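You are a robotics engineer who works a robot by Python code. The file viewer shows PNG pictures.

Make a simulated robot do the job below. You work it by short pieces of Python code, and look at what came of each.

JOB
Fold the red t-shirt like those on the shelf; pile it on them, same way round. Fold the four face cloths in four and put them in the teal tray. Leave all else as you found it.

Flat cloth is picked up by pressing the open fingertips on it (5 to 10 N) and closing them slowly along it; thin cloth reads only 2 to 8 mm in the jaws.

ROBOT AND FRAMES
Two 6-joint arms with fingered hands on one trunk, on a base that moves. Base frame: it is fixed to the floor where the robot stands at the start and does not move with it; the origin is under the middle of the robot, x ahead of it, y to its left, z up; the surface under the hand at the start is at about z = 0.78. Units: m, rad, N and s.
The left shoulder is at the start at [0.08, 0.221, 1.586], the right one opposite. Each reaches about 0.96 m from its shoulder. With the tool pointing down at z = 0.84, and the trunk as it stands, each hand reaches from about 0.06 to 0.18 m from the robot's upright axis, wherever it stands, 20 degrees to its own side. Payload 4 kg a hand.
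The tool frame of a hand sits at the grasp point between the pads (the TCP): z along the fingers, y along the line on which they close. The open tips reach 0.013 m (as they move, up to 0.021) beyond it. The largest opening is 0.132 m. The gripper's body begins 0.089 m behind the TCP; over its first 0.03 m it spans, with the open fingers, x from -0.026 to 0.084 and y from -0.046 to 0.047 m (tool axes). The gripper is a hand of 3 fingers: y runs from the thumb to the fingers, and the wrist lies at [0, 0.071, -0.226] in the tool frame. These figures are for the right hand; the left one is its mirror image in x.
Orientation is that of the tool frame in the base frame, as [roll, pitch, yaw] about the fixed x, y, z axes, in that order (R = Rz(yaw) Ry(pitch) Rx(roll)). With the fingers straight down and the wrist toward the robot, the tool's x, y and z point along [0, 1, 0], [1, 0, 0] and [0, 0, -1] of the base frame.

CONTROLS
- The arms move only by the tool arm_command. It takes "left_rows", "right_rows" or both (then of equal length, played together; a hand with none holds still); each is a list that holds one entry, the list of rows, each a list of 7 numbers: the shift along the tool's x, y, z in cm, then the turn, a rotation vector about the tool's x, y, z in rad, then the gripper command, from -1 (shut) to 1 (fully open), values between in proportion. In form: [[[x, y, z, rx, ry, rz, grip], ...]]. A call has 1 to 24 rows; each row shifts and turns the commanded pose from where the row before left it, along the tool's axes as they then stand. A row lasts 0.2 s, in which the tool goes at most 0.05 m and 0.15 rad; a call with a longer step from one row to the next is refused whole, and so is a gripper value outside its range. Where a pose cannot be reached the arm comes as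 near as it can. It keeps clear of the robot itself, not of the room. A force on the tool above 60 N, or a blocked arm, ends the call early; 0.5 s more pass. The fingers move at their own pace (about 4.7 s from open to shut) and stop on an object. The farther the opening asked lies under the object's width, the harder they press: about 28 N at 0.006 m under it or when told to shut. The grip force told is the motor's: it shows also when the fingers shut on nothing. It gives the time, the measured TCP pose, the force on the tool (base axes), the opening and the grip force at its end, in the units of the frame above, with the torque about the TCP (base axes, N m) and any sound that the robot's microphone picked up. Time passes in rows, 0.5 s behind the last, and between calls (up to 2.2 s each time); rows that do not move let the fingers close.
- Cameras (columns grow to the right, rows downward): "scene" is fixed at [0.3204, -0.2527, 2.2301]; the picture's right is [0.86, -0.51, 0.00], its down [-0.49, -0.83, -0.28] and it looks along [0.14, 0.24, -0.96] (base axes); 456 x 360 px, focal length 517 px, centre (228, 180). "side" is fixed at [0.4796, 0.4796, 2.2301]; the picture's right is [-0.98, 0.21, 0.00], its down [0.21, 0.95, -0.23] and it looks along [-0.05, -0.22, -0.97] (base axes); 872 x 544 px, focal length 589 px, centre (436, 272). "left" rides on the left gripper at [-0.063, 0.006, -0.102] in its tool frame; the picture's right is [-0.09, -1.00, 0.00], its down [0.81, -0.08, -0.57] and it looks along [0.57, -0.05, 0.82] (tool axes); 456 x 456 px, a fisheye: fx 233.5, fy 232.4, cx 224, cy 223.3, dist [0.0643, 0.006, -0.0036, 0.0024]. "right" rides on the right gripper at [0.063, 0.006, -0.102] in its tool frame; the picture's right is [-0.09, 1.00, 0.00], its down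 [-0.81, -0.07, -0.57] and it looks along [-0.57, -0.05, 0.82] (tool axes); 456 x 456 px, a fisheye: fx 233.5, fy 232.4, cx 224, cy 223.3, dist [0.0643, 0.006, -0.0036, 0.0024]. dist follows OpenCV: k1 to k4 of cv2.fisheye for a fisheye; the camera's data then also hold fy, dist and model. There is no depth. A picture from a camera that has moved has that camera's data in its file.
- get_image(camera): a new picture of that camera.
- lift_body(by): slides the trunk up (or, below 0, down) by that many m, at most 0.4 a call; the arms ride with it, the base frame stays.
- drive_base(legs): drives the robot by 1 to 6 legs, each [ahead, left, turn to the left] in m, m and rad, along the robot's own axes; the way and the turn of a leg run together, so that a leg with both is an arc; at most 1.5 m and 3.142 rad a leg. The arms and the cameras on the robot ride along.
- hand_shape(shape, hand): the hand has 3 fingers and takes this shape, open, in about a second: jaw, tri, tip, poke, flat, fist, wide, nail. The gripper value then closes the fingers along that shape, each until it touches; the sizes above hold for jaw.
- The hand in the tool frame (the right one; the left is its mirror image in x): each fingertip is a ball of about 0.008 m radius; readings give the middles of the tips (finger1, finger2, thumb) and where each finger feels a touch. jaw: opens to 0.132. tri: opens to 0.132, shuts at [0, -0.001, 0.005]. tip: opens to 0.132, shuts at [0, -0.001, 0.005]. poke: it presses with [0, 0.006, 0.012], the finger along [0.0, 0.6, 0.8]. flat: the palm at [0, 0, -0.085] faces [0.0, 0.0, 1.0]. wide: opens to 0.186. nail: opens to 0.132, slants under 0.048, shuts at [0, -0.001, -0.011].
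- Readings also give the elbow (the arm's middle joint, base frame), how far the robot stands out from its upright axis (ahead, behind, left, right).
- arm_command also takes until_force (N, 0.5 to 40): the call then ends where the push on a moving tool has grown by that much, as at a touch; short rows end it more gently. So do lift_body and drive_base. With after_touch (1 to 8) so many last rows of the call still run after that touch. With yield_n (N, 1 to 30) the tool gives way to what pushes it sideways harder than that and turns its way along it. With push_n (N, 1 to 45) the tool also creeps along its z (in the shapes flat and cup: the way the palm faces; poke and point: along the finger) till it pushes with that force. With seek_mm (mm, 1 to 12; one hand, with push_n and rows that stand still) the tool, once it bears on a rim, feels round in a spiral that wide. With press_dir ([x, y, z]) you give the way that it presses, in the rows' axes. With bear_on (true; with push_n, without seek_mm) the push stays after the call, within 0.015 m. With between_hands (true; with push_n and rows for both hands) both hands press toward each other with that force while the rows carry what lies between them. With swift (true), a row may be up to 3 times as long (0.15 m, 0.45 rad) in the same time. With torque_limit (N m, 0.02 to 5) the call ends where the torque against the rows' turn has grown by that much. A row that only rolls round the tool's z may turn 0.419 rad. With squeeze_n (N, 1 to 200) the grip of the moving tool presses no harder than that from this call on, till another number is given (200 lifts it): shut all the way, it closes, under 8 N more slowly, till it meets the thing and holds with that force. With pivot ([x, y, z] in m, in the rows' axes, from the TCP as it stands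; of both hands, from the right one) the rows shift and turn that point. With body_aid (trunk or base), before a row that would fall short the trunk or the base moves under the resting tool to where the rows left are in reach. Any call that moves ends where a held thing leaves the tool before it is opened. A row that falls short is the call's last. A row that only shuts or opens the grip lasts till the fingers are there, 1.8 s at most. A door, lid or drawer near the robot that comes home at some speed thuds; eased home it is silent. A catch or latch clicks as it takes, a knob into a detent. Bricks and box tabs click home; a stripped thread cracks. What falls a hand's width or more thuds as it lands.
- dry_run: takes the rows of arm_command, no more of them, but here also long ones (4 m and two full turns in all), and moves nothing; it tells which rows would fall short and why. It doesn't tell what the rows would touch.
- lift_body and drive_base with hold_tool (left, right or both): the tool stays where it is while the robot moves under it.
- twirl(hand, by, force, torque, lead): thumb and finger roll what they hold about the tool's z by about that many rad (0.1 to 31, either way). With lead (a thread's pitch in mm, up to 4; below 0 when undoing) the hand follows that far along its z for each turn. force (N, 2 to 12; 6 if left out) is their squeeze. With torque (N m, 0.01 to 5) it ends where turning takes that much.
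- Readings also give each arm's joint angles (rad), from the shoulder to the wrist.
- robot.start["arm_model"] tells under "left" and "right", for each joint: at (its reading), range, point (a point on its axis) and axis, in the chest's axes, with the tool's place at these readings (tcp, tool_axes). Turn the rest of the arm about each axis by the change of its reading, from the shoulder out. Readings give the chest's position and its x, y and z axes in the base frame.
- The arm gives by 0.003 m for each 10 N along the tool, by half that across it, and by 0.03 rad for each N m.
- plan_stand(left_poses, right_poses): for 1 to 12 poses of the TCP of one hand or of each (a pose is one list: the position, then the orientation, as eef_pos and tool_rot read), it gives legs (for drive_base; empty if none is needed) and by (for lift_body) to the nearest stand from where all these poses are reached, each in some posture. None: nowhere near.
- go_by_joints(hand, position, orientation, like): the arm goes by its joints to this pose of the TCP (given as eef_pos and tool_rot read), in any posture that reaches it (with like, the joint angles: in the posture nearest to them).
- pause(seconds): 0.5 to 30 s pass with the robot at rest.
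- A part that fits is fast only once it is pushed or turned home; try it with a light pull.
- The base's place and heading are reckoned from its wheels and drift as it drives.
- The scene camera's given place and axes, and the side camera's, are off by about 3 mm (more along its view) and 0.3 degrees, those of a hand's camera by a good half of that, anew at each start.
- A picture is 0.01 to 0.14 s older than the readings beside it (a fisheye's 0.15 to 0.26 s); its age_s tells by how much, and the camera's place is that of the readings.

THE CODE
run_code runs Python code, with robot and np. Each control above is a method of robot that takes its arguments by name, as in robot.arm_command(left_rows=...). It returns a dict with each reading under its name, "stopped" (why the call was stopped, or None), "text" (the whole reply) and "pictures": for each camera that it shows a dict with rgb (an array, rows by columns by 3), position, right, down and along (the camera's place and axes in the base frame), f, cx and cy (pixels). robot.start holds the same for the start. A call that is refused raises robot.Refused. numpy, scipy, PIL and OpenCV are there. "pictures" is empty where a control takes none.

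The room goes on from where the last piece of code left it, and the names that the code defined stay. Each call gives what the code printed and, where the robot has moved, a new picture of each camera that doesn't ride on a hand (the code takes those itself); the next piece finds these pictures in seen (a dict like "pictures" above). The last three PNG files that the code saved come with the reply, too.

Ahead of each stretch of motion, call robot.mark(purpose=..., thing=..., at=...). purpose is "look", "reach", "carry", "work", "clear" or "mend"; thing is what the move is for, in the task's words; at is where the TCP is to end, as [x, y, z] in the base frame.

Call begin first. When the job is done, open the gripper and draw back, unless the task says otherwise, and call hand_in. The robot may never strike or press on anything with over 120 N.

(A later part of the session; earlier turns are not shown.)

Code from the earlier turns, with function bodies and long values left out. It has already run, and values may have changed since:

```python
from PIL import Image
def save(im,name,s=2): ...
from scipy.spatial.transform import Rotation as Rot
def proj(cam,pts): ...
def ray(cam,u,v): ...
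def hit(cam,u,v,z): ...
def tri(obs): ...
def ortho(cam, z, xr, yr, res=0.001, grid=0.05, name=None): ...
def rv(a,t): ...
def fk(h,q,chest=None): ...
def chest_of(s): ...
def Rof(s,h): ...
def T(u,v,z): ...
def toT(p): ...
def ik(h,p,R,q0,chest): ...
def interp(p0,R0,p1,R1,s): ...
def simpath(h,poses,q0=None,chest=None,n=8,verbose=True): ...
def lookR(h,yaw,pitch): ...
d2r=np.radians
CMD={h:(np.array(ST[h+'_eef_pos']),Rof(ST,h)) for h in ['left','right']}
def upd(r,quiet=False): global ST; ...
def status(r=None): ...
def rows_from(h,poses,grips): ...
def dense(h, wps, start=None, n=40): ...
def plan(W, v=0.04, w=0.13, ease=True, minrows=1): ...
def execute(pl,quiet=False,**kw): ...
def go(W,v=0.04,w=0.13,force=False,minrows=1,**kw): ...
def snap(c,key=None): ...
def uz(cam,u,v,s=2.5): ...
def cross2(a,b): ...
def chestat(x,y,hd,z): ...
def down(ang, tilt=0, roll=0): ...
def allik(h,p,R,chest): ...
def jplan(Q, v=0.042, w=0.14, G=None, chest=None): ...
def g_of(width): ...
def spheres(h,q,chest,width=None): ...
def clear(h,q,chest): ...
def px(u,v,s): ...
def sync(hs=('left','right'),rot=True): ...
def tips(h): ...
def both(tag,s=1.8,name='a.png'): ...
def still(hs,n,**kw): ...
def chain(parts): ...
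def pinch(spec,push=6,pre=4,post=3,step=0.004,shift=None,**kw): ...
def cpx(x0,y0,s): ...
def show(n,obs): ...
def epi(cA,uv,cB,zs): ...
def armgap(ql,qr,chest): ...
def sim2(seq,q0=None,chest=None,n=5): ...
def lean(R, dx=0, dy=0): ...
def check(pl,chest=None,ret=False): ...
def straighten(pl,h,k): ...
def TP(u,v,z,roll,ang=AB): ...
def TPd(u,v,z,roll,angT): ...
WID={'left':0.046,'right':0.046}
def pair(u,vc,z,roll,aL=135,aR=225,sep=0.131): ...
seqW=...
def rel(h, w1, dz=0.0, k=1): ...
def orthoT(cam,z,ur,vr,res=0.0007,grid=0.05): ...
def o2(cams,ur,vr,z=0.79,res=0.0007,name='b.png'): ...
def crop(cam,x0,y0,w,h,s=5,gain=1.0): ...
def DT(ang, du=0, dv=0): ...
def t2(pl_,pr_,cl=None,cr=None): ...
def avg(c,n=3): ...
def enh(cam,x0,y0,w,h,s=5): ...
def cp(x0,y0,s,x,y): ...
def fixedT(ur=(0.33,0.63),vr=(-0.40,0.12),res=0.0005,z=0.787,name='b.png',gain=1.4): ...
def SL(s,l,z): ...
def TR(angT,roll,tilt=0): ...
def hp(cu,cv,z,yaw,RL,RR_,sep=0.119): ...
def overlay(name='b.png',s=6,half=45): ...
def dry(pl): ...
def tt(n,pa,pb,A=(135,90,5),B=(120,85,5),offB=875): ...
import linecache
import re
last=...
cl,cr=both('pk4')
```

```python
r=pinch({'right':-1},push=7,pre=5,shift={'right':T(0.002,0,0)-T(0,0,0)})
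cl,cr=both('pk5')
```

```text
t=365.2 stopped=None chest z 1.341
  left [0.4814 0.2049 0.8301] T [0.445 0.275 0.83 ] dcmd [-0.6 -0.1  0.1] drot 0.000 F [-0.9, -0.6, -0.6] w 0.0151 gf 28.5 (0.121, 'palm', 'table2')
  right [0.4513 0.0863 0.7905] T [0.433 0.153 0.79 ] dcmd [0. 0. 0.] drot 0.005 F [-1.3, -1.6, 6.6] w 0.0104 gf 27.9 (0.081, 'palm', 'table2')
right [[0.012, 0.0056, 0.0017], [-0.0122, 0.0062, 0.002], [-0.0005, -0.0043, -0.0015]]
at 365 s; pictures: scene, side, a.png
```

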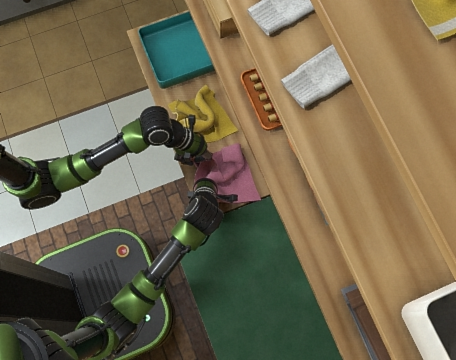

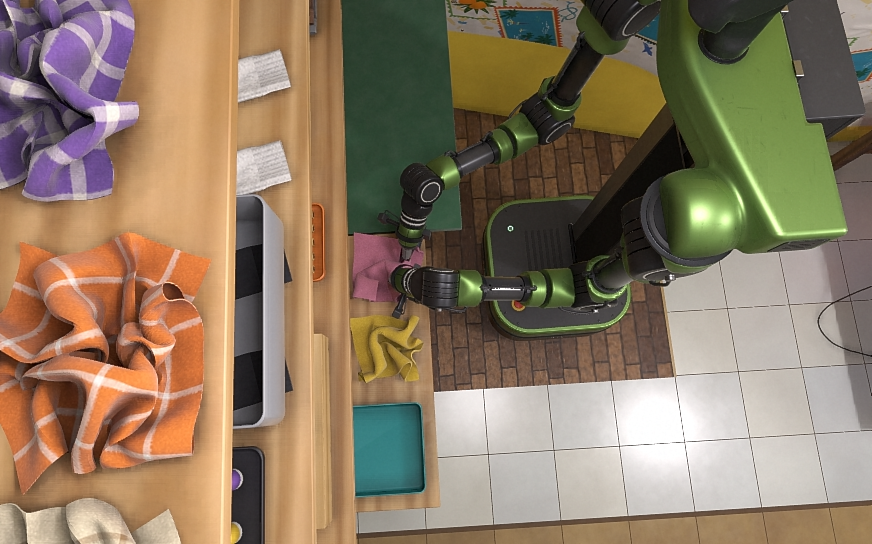

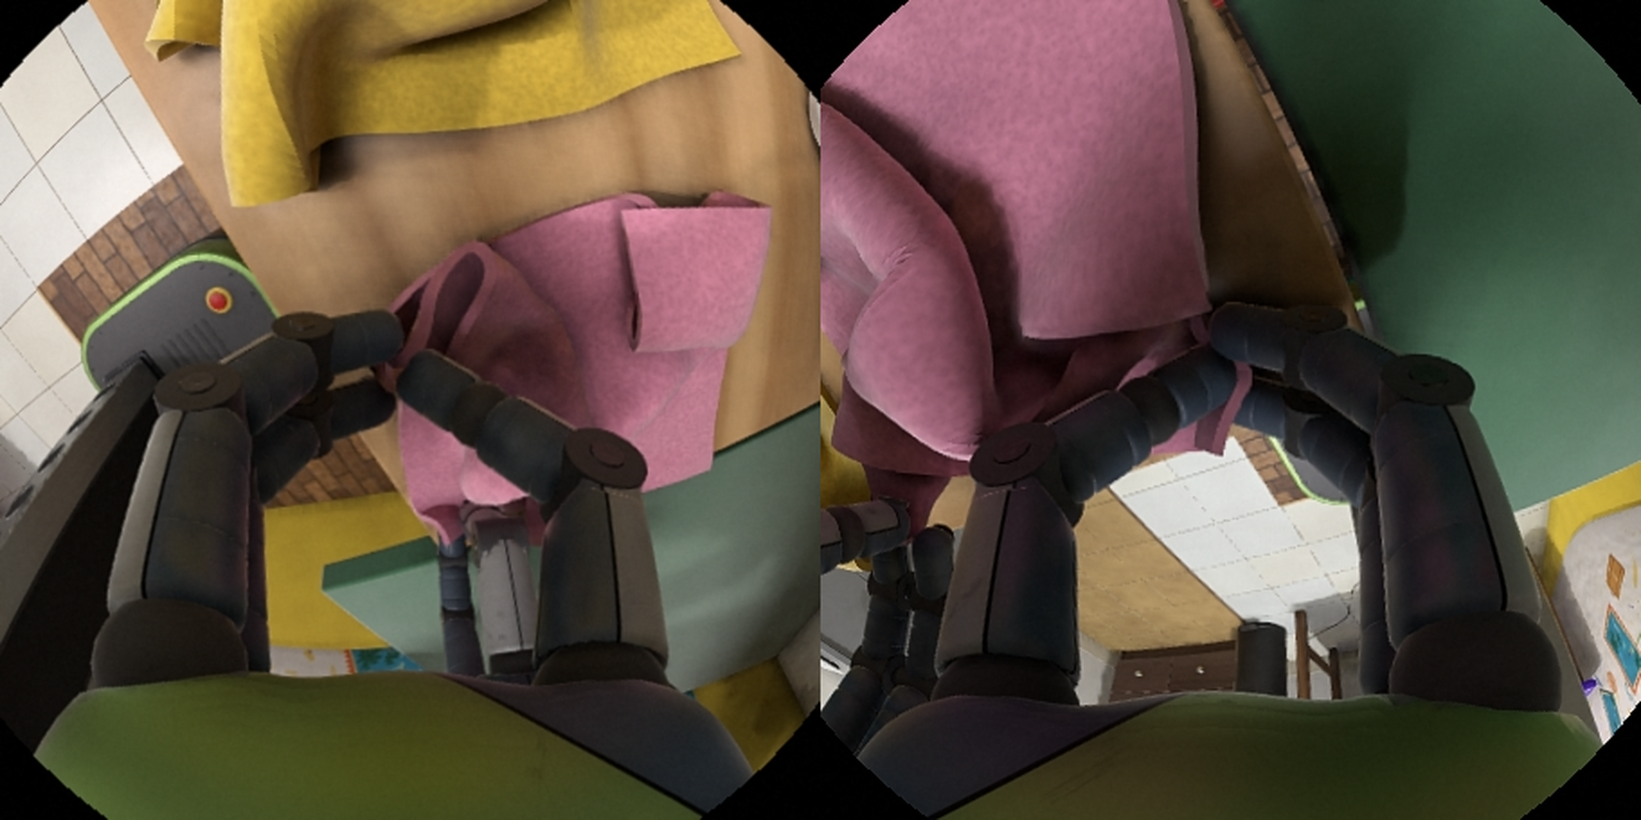

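```python
def hpT(u,vc,z,sep,aL,aR,rL,rR=None,du=0):
    rR=rL if rR is None else rR
    Rz=rv([0,0,1],d2r(-8.6))
    f=lambda a,r: Rz@lean(down(a,roll=r),du,0)
    return {'left':(T(u,vc+sep/2,z),f(aL,rL),-1),'right':(T(u,vc-sep/2,z),f(aR,rR),-1)}
W=seqW([hpT(0.44,0.205,0.87,0.14,145,250,6),hpT(0.445,0.16,0.97,0.18,138,252,12),hpT(0.45,0.14,1.06,0.20,135,255,15)])
pl=plan(W,v=0.03,w=0.1); check(pl); dry(pl)
```

```text
check left 11 rows err 0.0000 marg 0.21 jump 0.06 (0.052, 'cam', 'shelf1') [ 0.03  0.24  2.35  0.66 -1.78  2.74] max row 2.8 cm 0.040
check right 11 rows err 0.0000 marg 0.14 jump 0.08 (0.02, 'cam', 'shelf1') [-0.1   0.34  2.19  0.92 -1.87  2.55] max row 3.0 cm 0.027
  arm gap (0.047, 'fing', 'fing')
dry: ['every row is in reach']
at 365 s; pictures: scene, side
```

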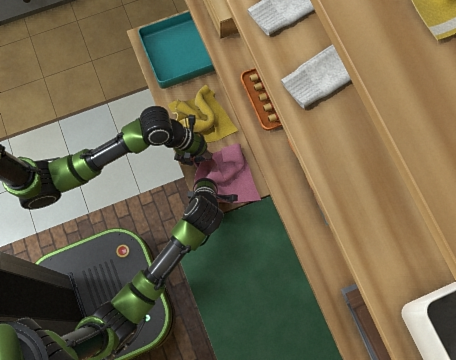

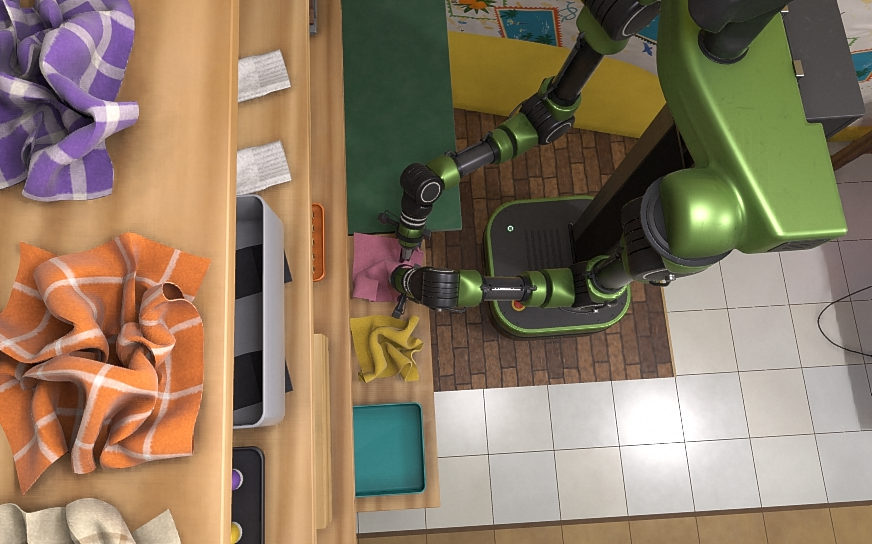

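```python
W=seqW([hpT(0.438,0.205,0.87,0.14,145,250,6),hpT(0.435,0.16,0.97,0.18,138,252,12,du=-2),hpT(0.435,0.14,1.06,0.20,135,255,15,du=-3)])
robot.mark(purpose='work',thing='pink face cloth',at=[float(x) for x in W['left'][-1][0]])
r=go(W,v=0.028,w=0.1)
cl,cr=both('pk6')
```

```text
check left 12 rows err 0.0000 marg 0.14 jump 0.06 (0.072, 'cam', 'shelf1') [ 0.03  0.18  2.43  0.66 -1.74  2.71] max row 2.6 cm 0.041
check right 12 rows err 0.0000 marg 0.15 jump 0.07 (0.04, 'cam', 'shelf1') [-0.1   0.29  2.27  0.91 -1.86  2.53] max row 2.7 cm 0.028
  arm gap (0.047, 'fing', 'fing')
t=368.2 stopped=None chest z 1.341
  left [0.4655 0.1721 1.0605] T [0.435 0.24  1.06 ] dcmd [-0.5 -0.2  0.5] drot 0.001 F [-1.0, -1.7, -1.9] w 0.0137 gf 28.1 (0.076, 'cam', 'shelf1')
  right [ 0.4365 -0.0256  1.0579] T [0.435 0.04  1.058] dcmd [ 0.4 -0.1 -2.1] drot 0.002 F [0.7, -0.2, 0.3] w 0.0072 gf 27.7 (0.043, 'cam', 'shelf1')
at 368 s; pictures: scene, side, a.png
```

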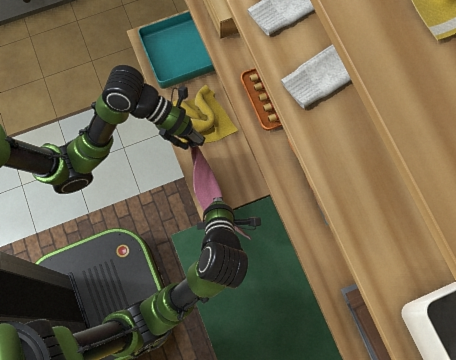

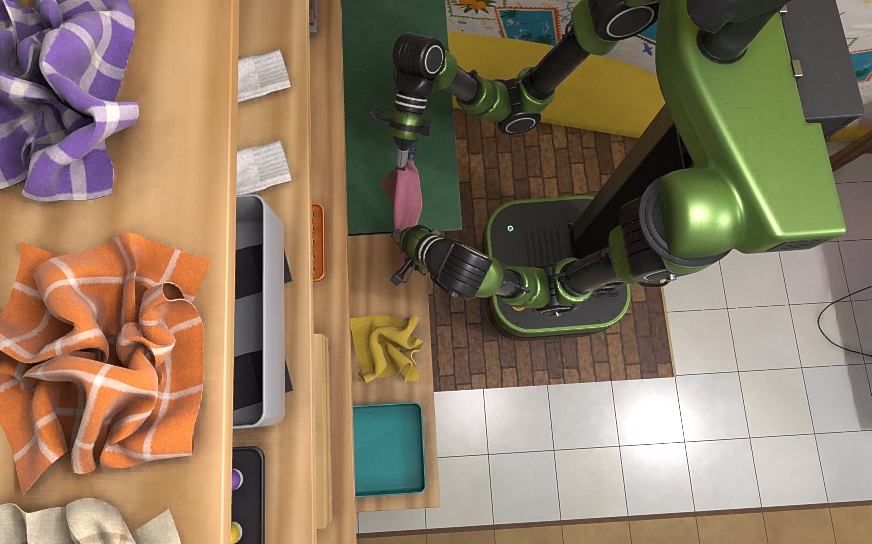

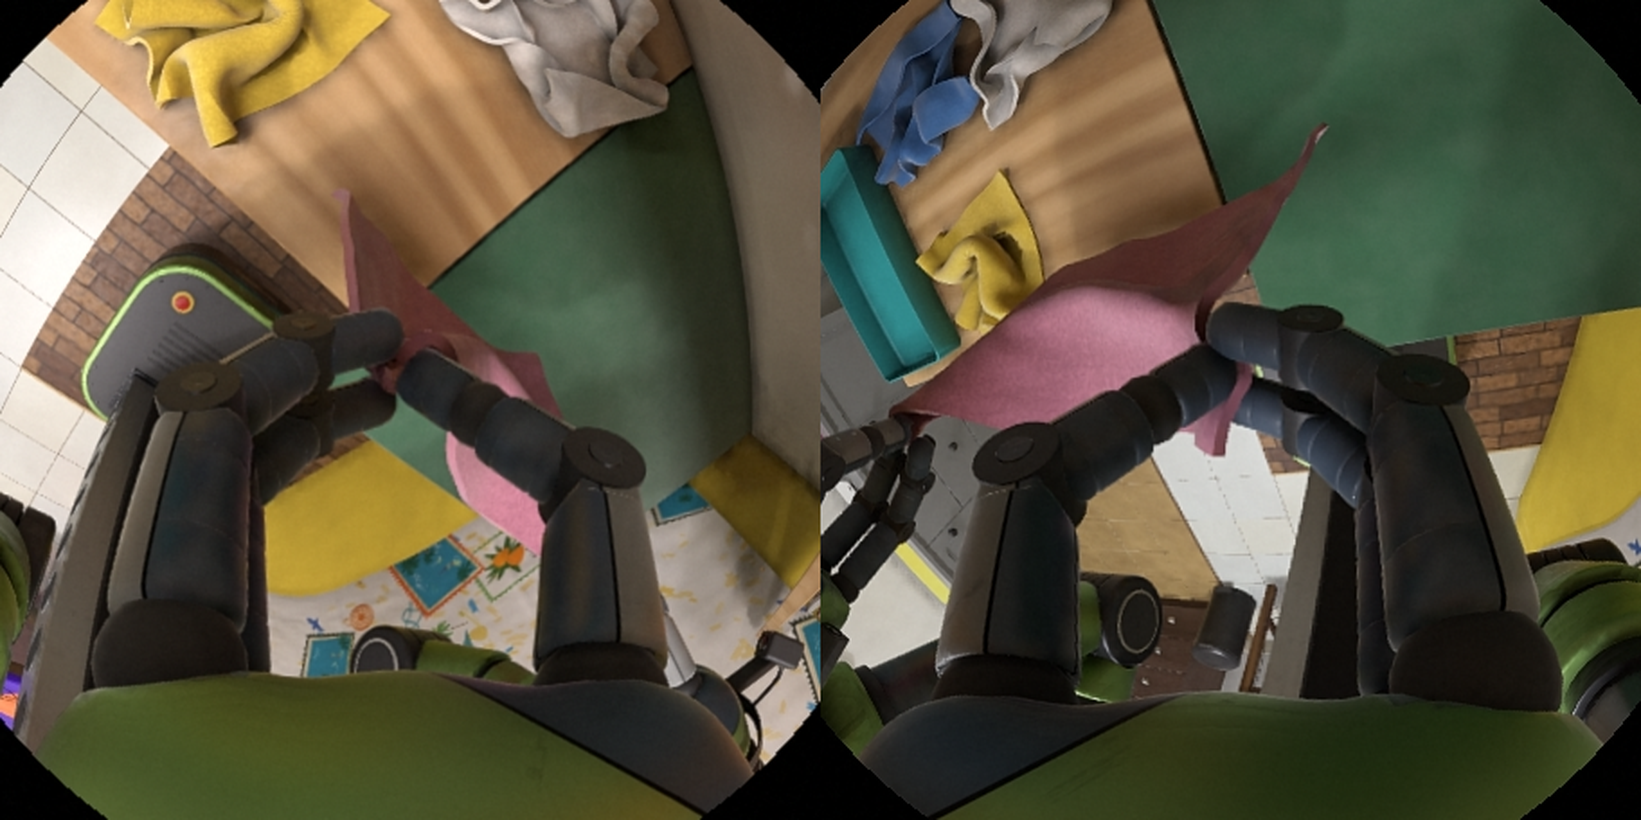

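```python
def LP(x,y): return px(x,y,1.8)
def RP(x,y): return px(x-820.8,y,1.8)
sd=snap('side','side'); sc=snap('scene','scene')
crop(sd,350,130,120,140,6,1.5).save('b.png') if hasattr(crop(sd,350,130,120,140,6,1.5),'save') else Image.fromarray(crop(sd,350,130,120,140,6,1.5)).save('b.png')
for z in [0.785,0.80,0.82,0.84]:
    print(z,'BL',np.round(toT(hit(cl,*LP(342,190),z)),3),'BR(r)',np.round(toT(hit(cr,*RP(1325,125),z)),3),'BR(l)',np.round(toT(hit(cl,*LP(538,353),z)),3))
```

```text
0.785 BL [0.474 0.238 0.785] BR(r) [0.514 0.005 0.785] BR(l) [ 0.523 -0.056  0.785]
0.8 BL [0.473 0.241 0.8  ] BR(r) [0.513 0.005 0.8  ] BR(l) [ 0.52  -0.041  0.8  ]
0.82 BL [0.471 0.244 0.82 ] BR(r) [0.511 0.004 0.82 ] BR(l) [ 0.516 -0.022  0.82 ]
0.84 BL [0.47  0.248 0.84 ] BR(r) [0.509 0.003 0.84 ] BR(l) [ 0.512 -0.002  0.84 ]
at 370 s; pictures: b.png
```

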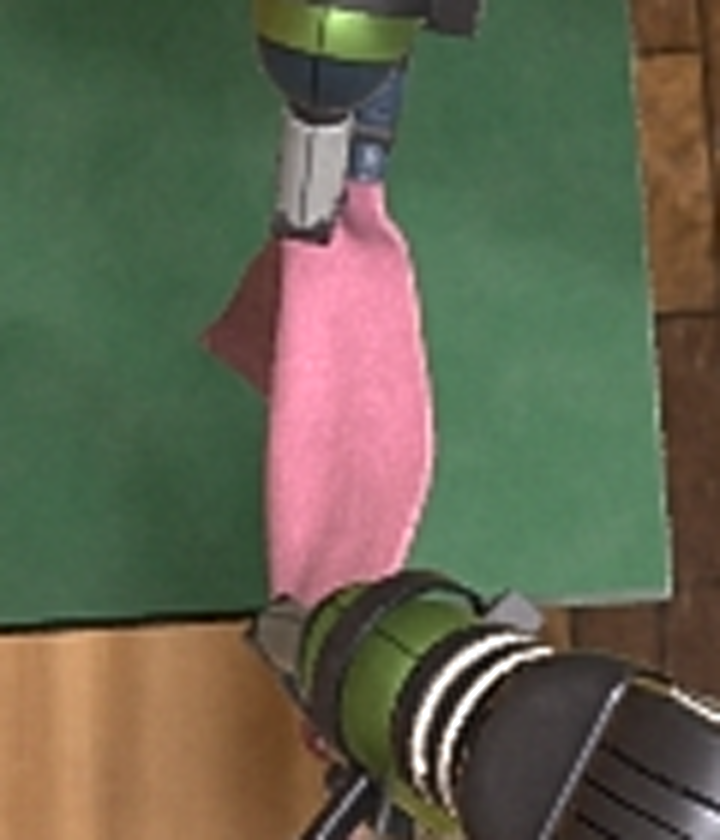

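```python
vc=0.15
seq=[hpT(0.40,vc,1.05,0.222,135,258,18,du=0),hpT(0.385,vc,1.02,0.228,135,260,18,du=0),hpT(0.44,vc,0.99,0.228,135,260,18,du=-6),hpT(0.52,vc,0.945,0.228,135,260,18,du=-18),hpT(0.60,vc,0.905,0.228,135,260,18,du=-26),
 hpT(0.555,vc,0.89,0.228,135,260,15,du=-20),hpT(0.49,vc,0.86,0.228,135,260,10,du=-10),hpT(0.455,vc,0.81,0.228,135,260,5,du=0)]
for n in [1,2,3,5,8]:
    pl=plan(seqW(seq[:n]),v=0.03,w=0.1); check(pl)
dry(pl)
print([ (j['range']) for j in robot.start['arm_model']['left']['joints']] if 'joints' in robot.start['arm_model']['left'] else robot.start['arm_model']['left'])
```

```text
check left 2 rows err 0.0000 marg 0.06 jump 0.06 (0.089, 'cam', 'shelf1') [ 0.14  0.09  2.51  0.77 -1.76  2.7 ] max row 2.1 cm 0.020
check right 2 rows err 0.0000 marg 0.14 jump 0.06 (0.054, 'cam', 'shelf1') [-0.08  0.21  2.33  1.01 -1.87  2.54] max row 1.8 cm 0.042
  arm gap (0.134, 'fing', 'fing')
check left 4 rows err 0.0000 marg 0.06 jump 0.08 (0.083, 'cam', 'shelf1') [ 0.16 -0.03  2.51  0.77 -1.69  2.61] max row 2.5 cm 0.024
check right 4 rows err 0.0000 marg 0.14 jump 0.06 (0.049, 'cam', 'shelf1') [-0.07  0.12  2.33  1.02 -1.84  2.45] max row 2.4 cm 0.050
  arm gap (0.129, 'fing', 'fing')
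check left 6 rows err 0.0000 marg 0.06 jump 0.09 (0.084, 'cam', 'shelf1') [ 0.14 -0.03  2.35  0.77 -1.49  2.45] max row 2.8 cm 0.046
check right 6 rows err 0.0000 marg 0.14 jump 0.09 (0.05, 'cam', 'shelf1') [-0.06  0.13  2.18  0.97 -1.72  2.24] max row 2.8 cm 0.055
  arm gap (0.13, 'fing', 'fing')
check left 12 rows err 0.0000 marg 0.06 jump 0.11 (0.077, 'cam', 'shelf1') [ 0.1   0.08  1.79  1.03 -0.92  1.83] max row 2.9 cm 0.066
check right 12 rows err 0.0000 marg 0.14 jump 0.11 (0.029, 'wrist', 'shelf1') [-0.04  0.24  1.68  0.99 -1.32  1.6 ] max row 2.9 cm 0.066
  arm gap (0.13, 'fing', 'fing')
check left 19 rows err 0.0000 marg 0.06 jump 0.11 (0.077, 'cam', 'shelf1') [ 0.02 -0.03  1.89  0.56 -1.31  2.33] max row 2.9 cm 0.095
check right 19 rows err 0.0000 marg 0.14 jump 0.11 (0.03, 'wrist', 'shelf1') [-0.16  0.1   1.75  0.73 -1.53  2.02] max row 2.9 cm 0.081
  arm gap (0.13, 'fing', 'fing')
dry: ['every row is in reach']
{'at': [-0.71698, 0.18553, 0.0, 1.14354, 0.46129, -1.85703, 0.7278], 'range': [[-1.8675, 1.8675], [-1.15192, 2.16421], [0.0, 0.0], [0.03491, 2.56563], [-2.86234, 2.86234], [-2.00713, 2.00713], [-3.00197, 3.00197]], 'point': [[0.0772, 0.2227, 0.1036], [0.0774, 0.2226, 0.0], [0.0932, 0.2088, -0.1105], [0.1582, 0.1522, -0.3613], [0.2316, 0.0883, -0.4242], [0.4019, -0.0601, -0.4794], [0.357, -0.0607, -0.5331]], 'axis': [[-0.0016, 0.0011, 1.0], [-0.6571, -0.7538, -0.0003], [0.0, 0.0, 0.0], [-0.6571, -0.7538, -0.0003], [-0.7323, 0.6382, 0.2375], [-0.5087, -0.7446, 0.4322], [0.641, 0.0076, 0.7675]], 'slides': [False, False, False, False, False, False, False], 'tcp': [0.3317, -0.0621, -0.7052], 'tool_axes': [[-0.0024, 1.0, -0.0078], [1.0, 0.0024, 0.0023], [0.0024, -0.0078, -1.0]]}
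at 373 s; pictures: scene, side
```

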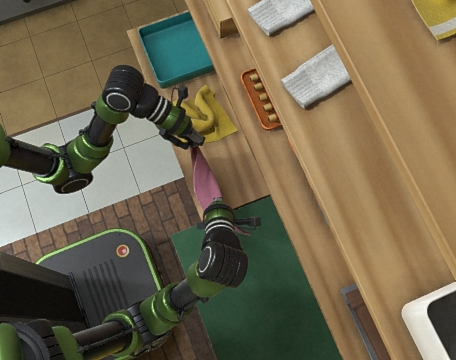

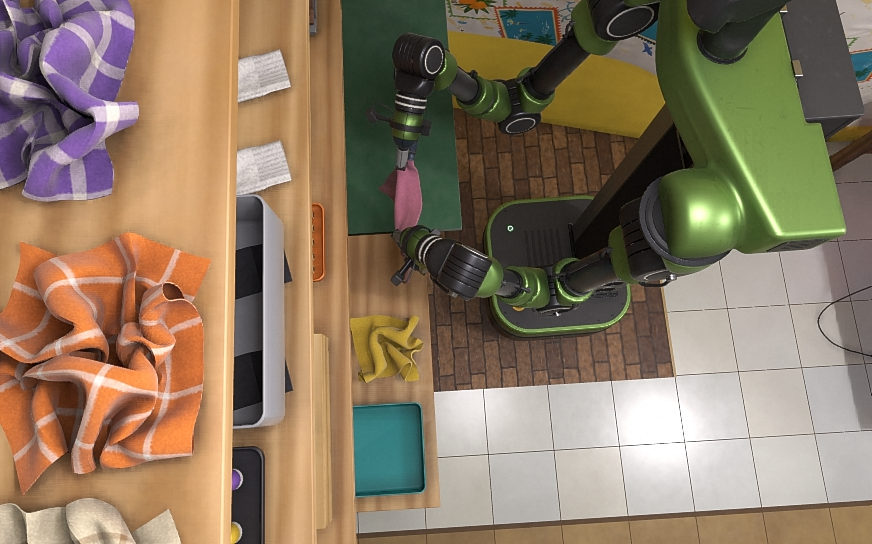

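```python
W=seqW([hpT(0.39,vc,1.04,0.226,135,260,18,du=0)])
robot.mark(purpose='work',thing='pink face cloth',at=[float(x) for x in W['left'][-1][0]])
r=go(W,v=0.02,w=0.1)
cl,cr=both('pk7')
sd=snap('side','side'); Image.fromarray(np.array(crop(sd,350,130,130,170,5,1.5))).save('b.png')
```

```text
check left 4 rows err 0.0000 marg 0.04 jump 0.05 (0.08, 'cam', 'shelf1') [ 0.15  0.04  2.52  0.78 -1.75  2.67] max row 1.8 cm 0.013
check right 4 rows err 0.0000 marg 0.13 jump 0.04 (0.046, 'cam', 'shelf1') [-0.07  0.17  2.34  1.03 -1.87  2.5 ] max row 1.6 cm 0.036
  arm gap (0.126, 'fing', 'fing')
t=374.1 stopped=None chest z 1.341
  left [0.4246 0.2013 1.0407] T [0.39  0.263 1.041] dcmd [-0.3 -0.4  0.7] drot 0.003 F [-1.0, -3.0, -1.0] w 0.0126 gf 27.8 (0.119, 'cam', 'shelf1')
  right [ 0.3919 -0.0213  1.0378] T [0.391 0.038 1.038] dcmd [ 0.8  0.4 -2.2] drot 0.003 F [1.4, 1.5, 1.6] w 0.0065 gf 28.2 (0.078, 'cam', 'shelf1')
at 375 s; pictures: scene, side, a.png, b.png
```

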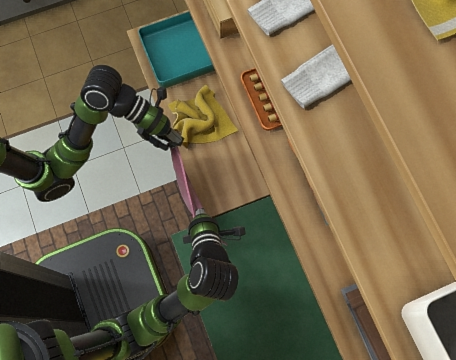

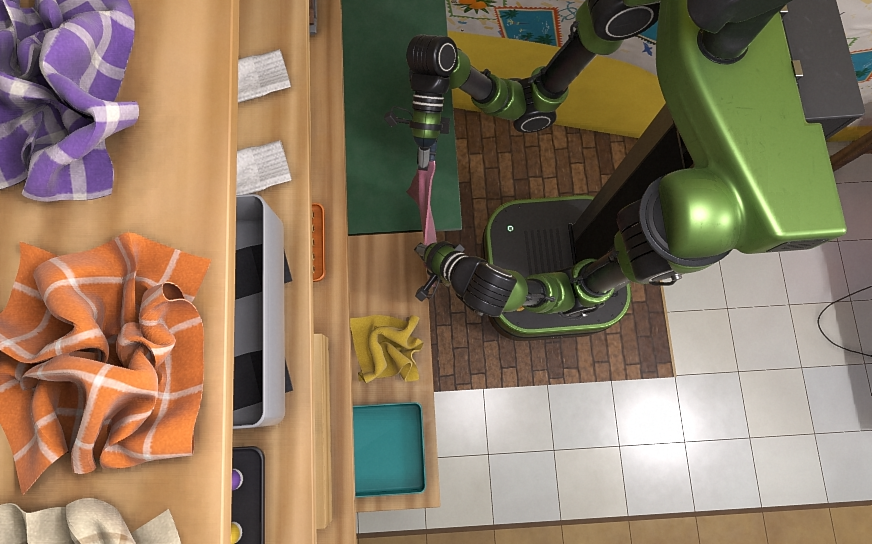

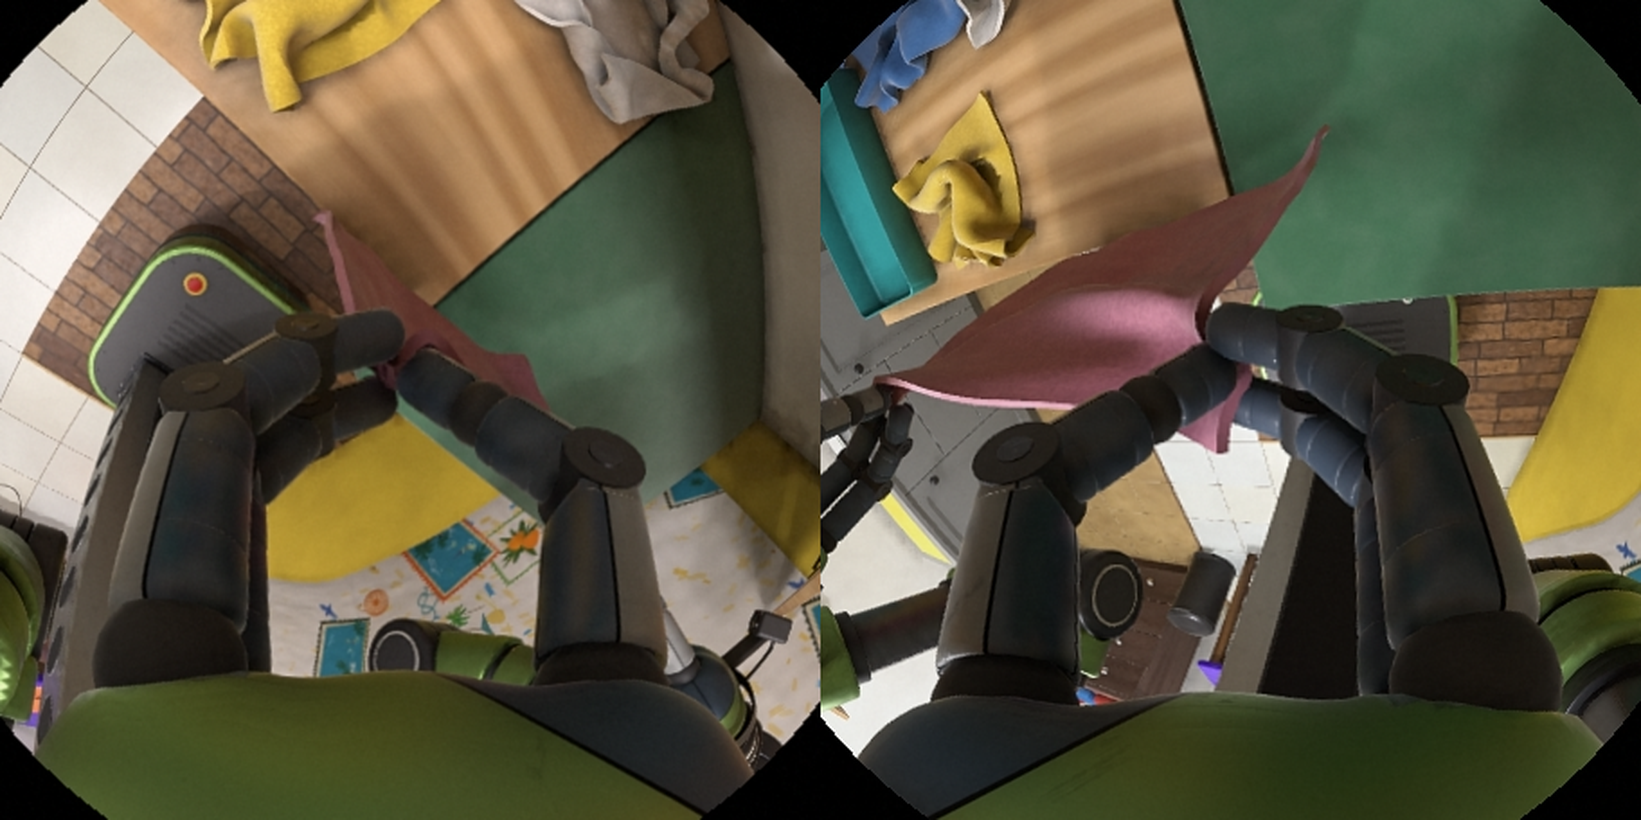

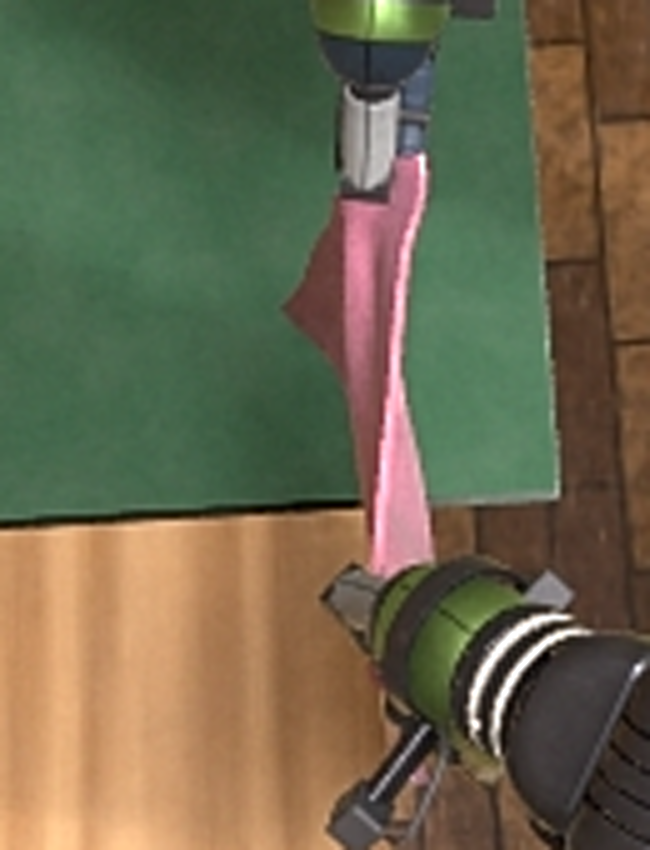

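```python
def ht(h,u,v,z,a,r,du=0,g=-1):
    return (T(u,v,z),rv([0,0,1],d2r(-8.6))@lean(down(a,roll=r),du,0),g)
def two(uL,zL,uR,zR,vc,sep,aL,aR,r,duL,duR=None):
    duR=duL if duR is None else duR
    return {'left':ht('left',uL,vc+sep/2,zL,aL,r,duL),'right':ht('right',uR,vc-sep/2,zR,aR,r,duR)}
sep=0.222
seq=[two(0.378,1.02,0.365,1.01,vc,sep,135,260,18,0,6),two(0.385,1.0,0.375,0.985,vc,sep,135,260,18,0,6),two(0.45,0.98,0.445,0.968,vc,sep,135,260,18,-4,2),two(0.53,0.945,0.525,0.935,vc,sep,135,260,18,-14,-14),two(0.61,0.905,0.60,0.897,vc,sep,135,260,18,-26,-27)]
pl=plan(seqW(seq),v=0.022,w=0.1); check(pl); dry(pl)
```

```text
check left 16 rows err 0.0000 marg 0.04 jump 0.10 (0.071, 'cam', 'shelf1') [ 0.09  0.11  1.76  1.03 -0.91  1.83] max row 2.1 cm 0.049
check right 16 rows err 0.0000 marg 0.13 jump 0.09 (0.031, 'wrist', 'shelf1') [-0.05  0.23  1.66  1.   -1.29  1.57] max row 2.1 cm 0.067
  arm gap (0.148, 'fing', 'fing')
dry: ['every row is in reach']
at 377 s; pictures: scene, side
```

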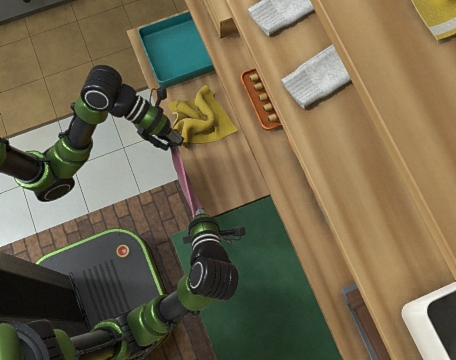

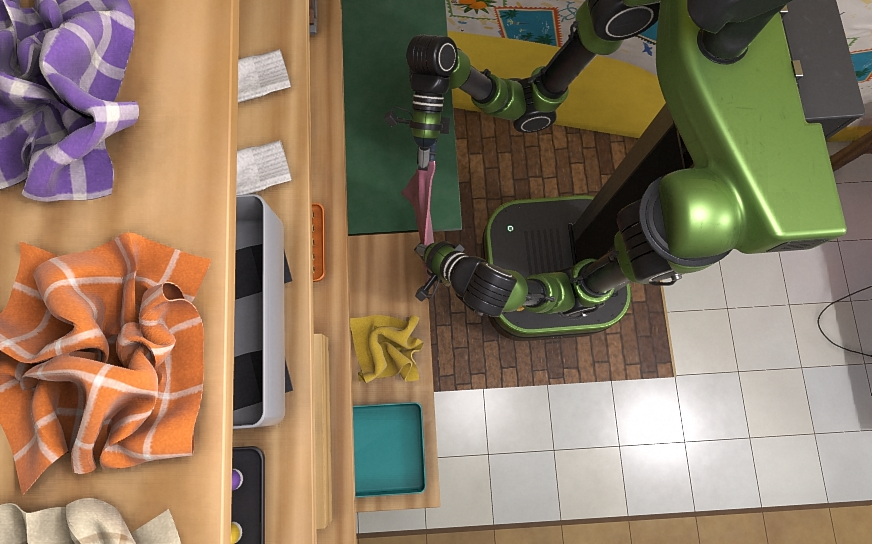

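```python
robot.mark(purpose='work',thing='pink face cloth',at=[float(x) for x in seq[-1]['left'][0]])
r=execute(pl)
cl,cr=both('pk8')
fixedT((0.36,0.62),(-0.02,0.34),res=0.0006,name='c.png')
```

```text
t=380.6 stopped=None chest z 1.341
  left [0.6422 0.1665 0.9052] T [0.61  0.261 0.905] dcmd [ 0.  -0.3  0.2] drot 0.005 F [-1.7, -3.9, -1.8] w 0.0119 gf 27.9 (0.087, 'palm', 'shelf1')
  right [ 0.599  -0.051   0.8945] T [0.6   0.039 0.894] dcmd [-0.1  0.2 -2.5] drot 0.002 F [1.3, 1.9, 0.3] w 0.0058 gf 28.0 (0.042, 'wrist', 'shelf1')
at 381 s; pictures: scene, side, a.png, c.png
```

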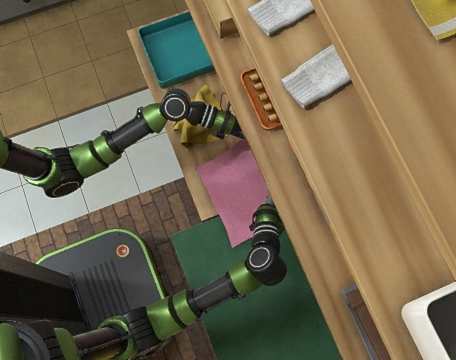

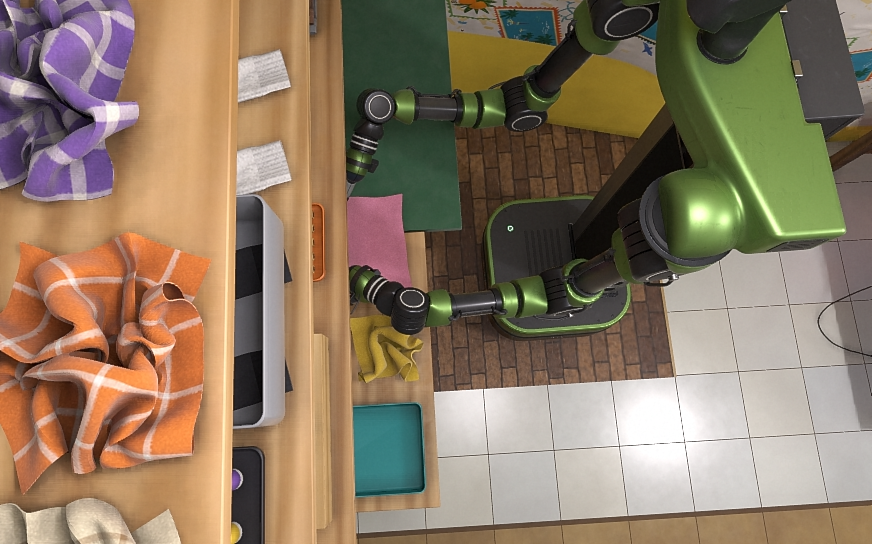

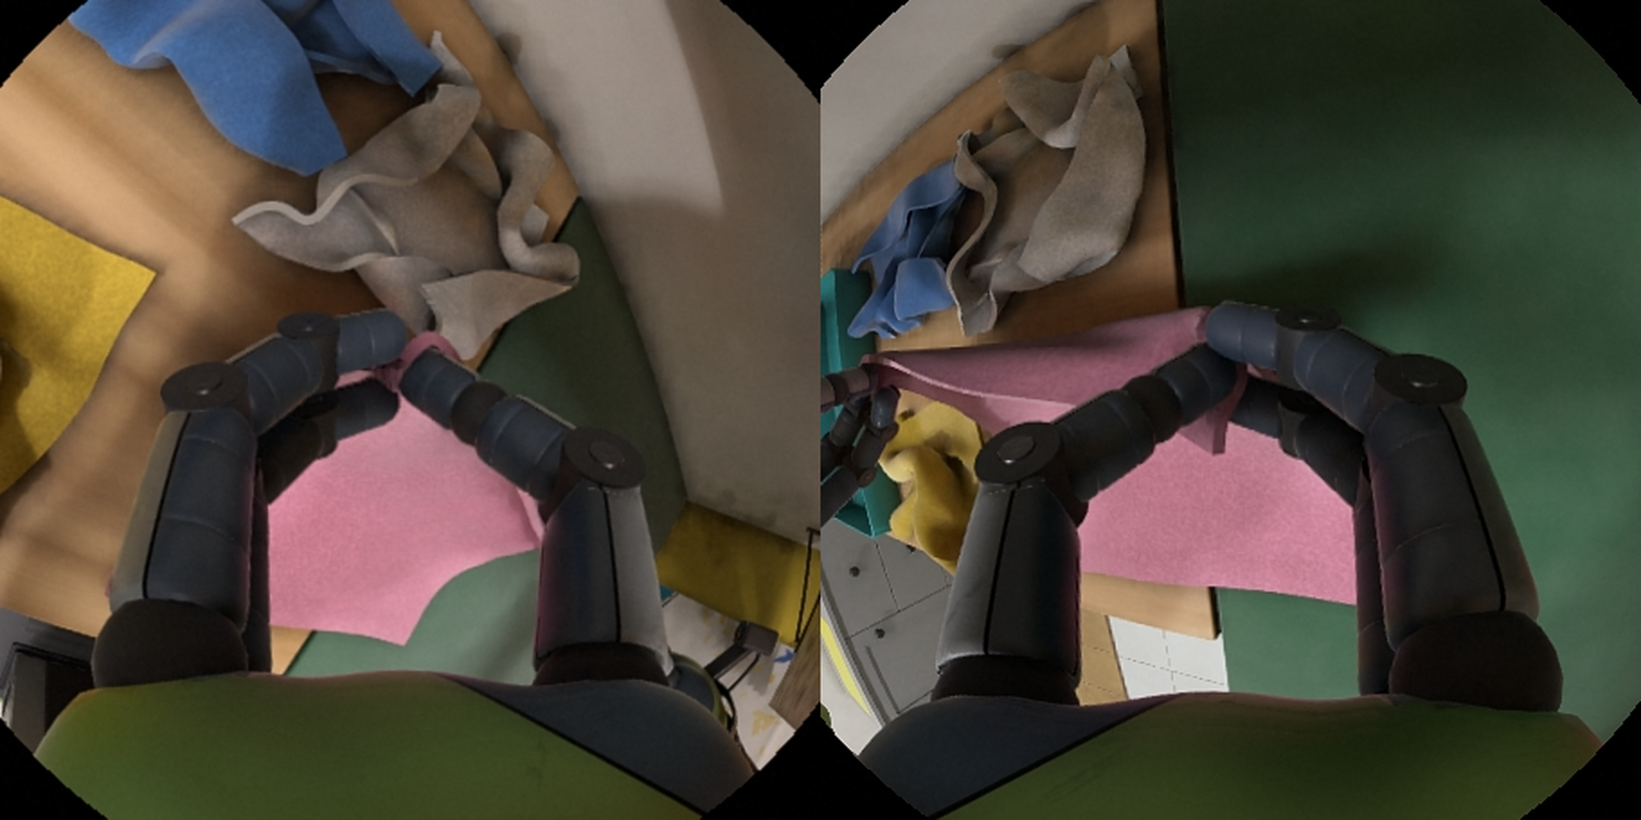

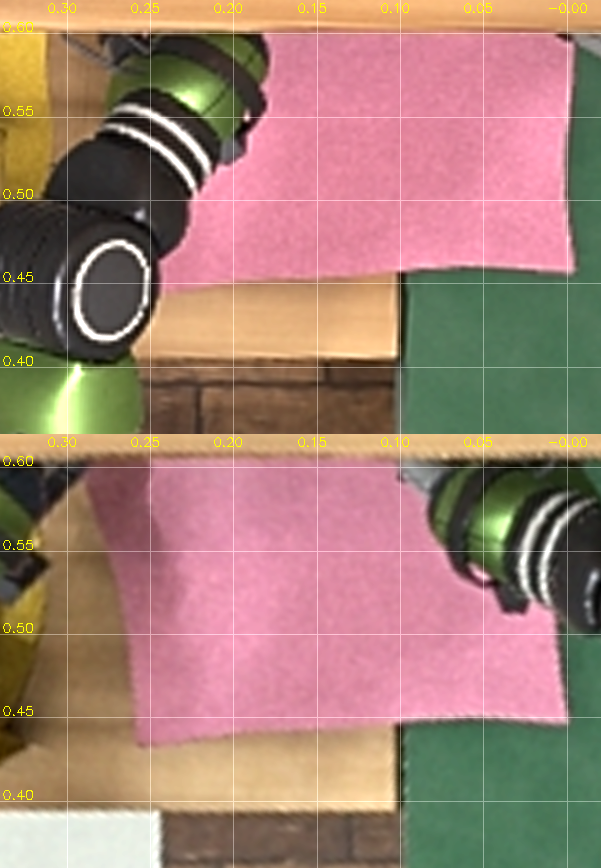

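```python
print(np.round(toT(hit(cl,*LP(405,645),0.783)),3),np.round(toT(hit(cr,*RP(1215,638),0.78)),3),np.round(toT(hit(cr,*RP(1215,587),0.783)),3))
seq=[two(0.575,0.892,0.578,0.884,0.145,0.218,135,260,14,-20),two(0.525,0.865,0.538,0.858,0.14,0.216,135,261,10,-12),two(0.485,0.83,0.503,0.828,0.138,0.216,136,262,6,-5),two(0.468,0.81,0.488,0.81,0.138,0.216,137,263,4,0)]
robot.mark(purpose='work',thing='pink face cloth',at=[float(x) for x in seq[-1]['left'][0]])
r=go(seqW(seq),v=0.02,w=0.08)
cl,cr=both('pk9')
o2([cl,cr],(0.38,0.64),(-0.04,0.32),z=0.786,res=0.0005)
fixedT((0.36,0.62),(-0.02,0.34),res=0.0006,name='c.png')
```

```text
[0.455 0.002 0.783] [0.408 0.113 0.78 ] [0.455 0.107 0.783]
check left 10 rows err 0.0000 marg 0.58 jump 0.11 (0.087, 'wrist', 'shelf1') [-0.04  0.01  1.86  0.5  -1.28  2.42] max row 2.0 cm 0.080
check right 10 rows err 0.0000 marg 0.44 jump 0.08 (0.036, 'wrist', 'shelf1') [-0.14  0.19  1.63  0.73 -1.56  1.95] max row 1.7 cm 0.075
  arm gap (0.121, 'fing', 'fing')
t=383.3 stopped=None chest z 1.341
  left [0.4995 0.1728 0.8107] T [0.468 0.246 0.811] dcmd [-0.  -0.5  0.7] drot 0.004 F [-0.6, -1.1, 0.0] w 0.0112 gf 28.2 (0.102, 'palm', 'table2')
  right [ 0.4868 -0.0437  0.8077] T [0.488 0.03  0.808] dcmd [-0.2 -0.4 -2.3] drot 0.003 F [0.7, 0.3, 0.7] w 0.0058 gf 28.4 (0.073, 'wrist', 'shelf1')
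at 383 s; pictures: scene, side, a.png, b.png, c.png
```

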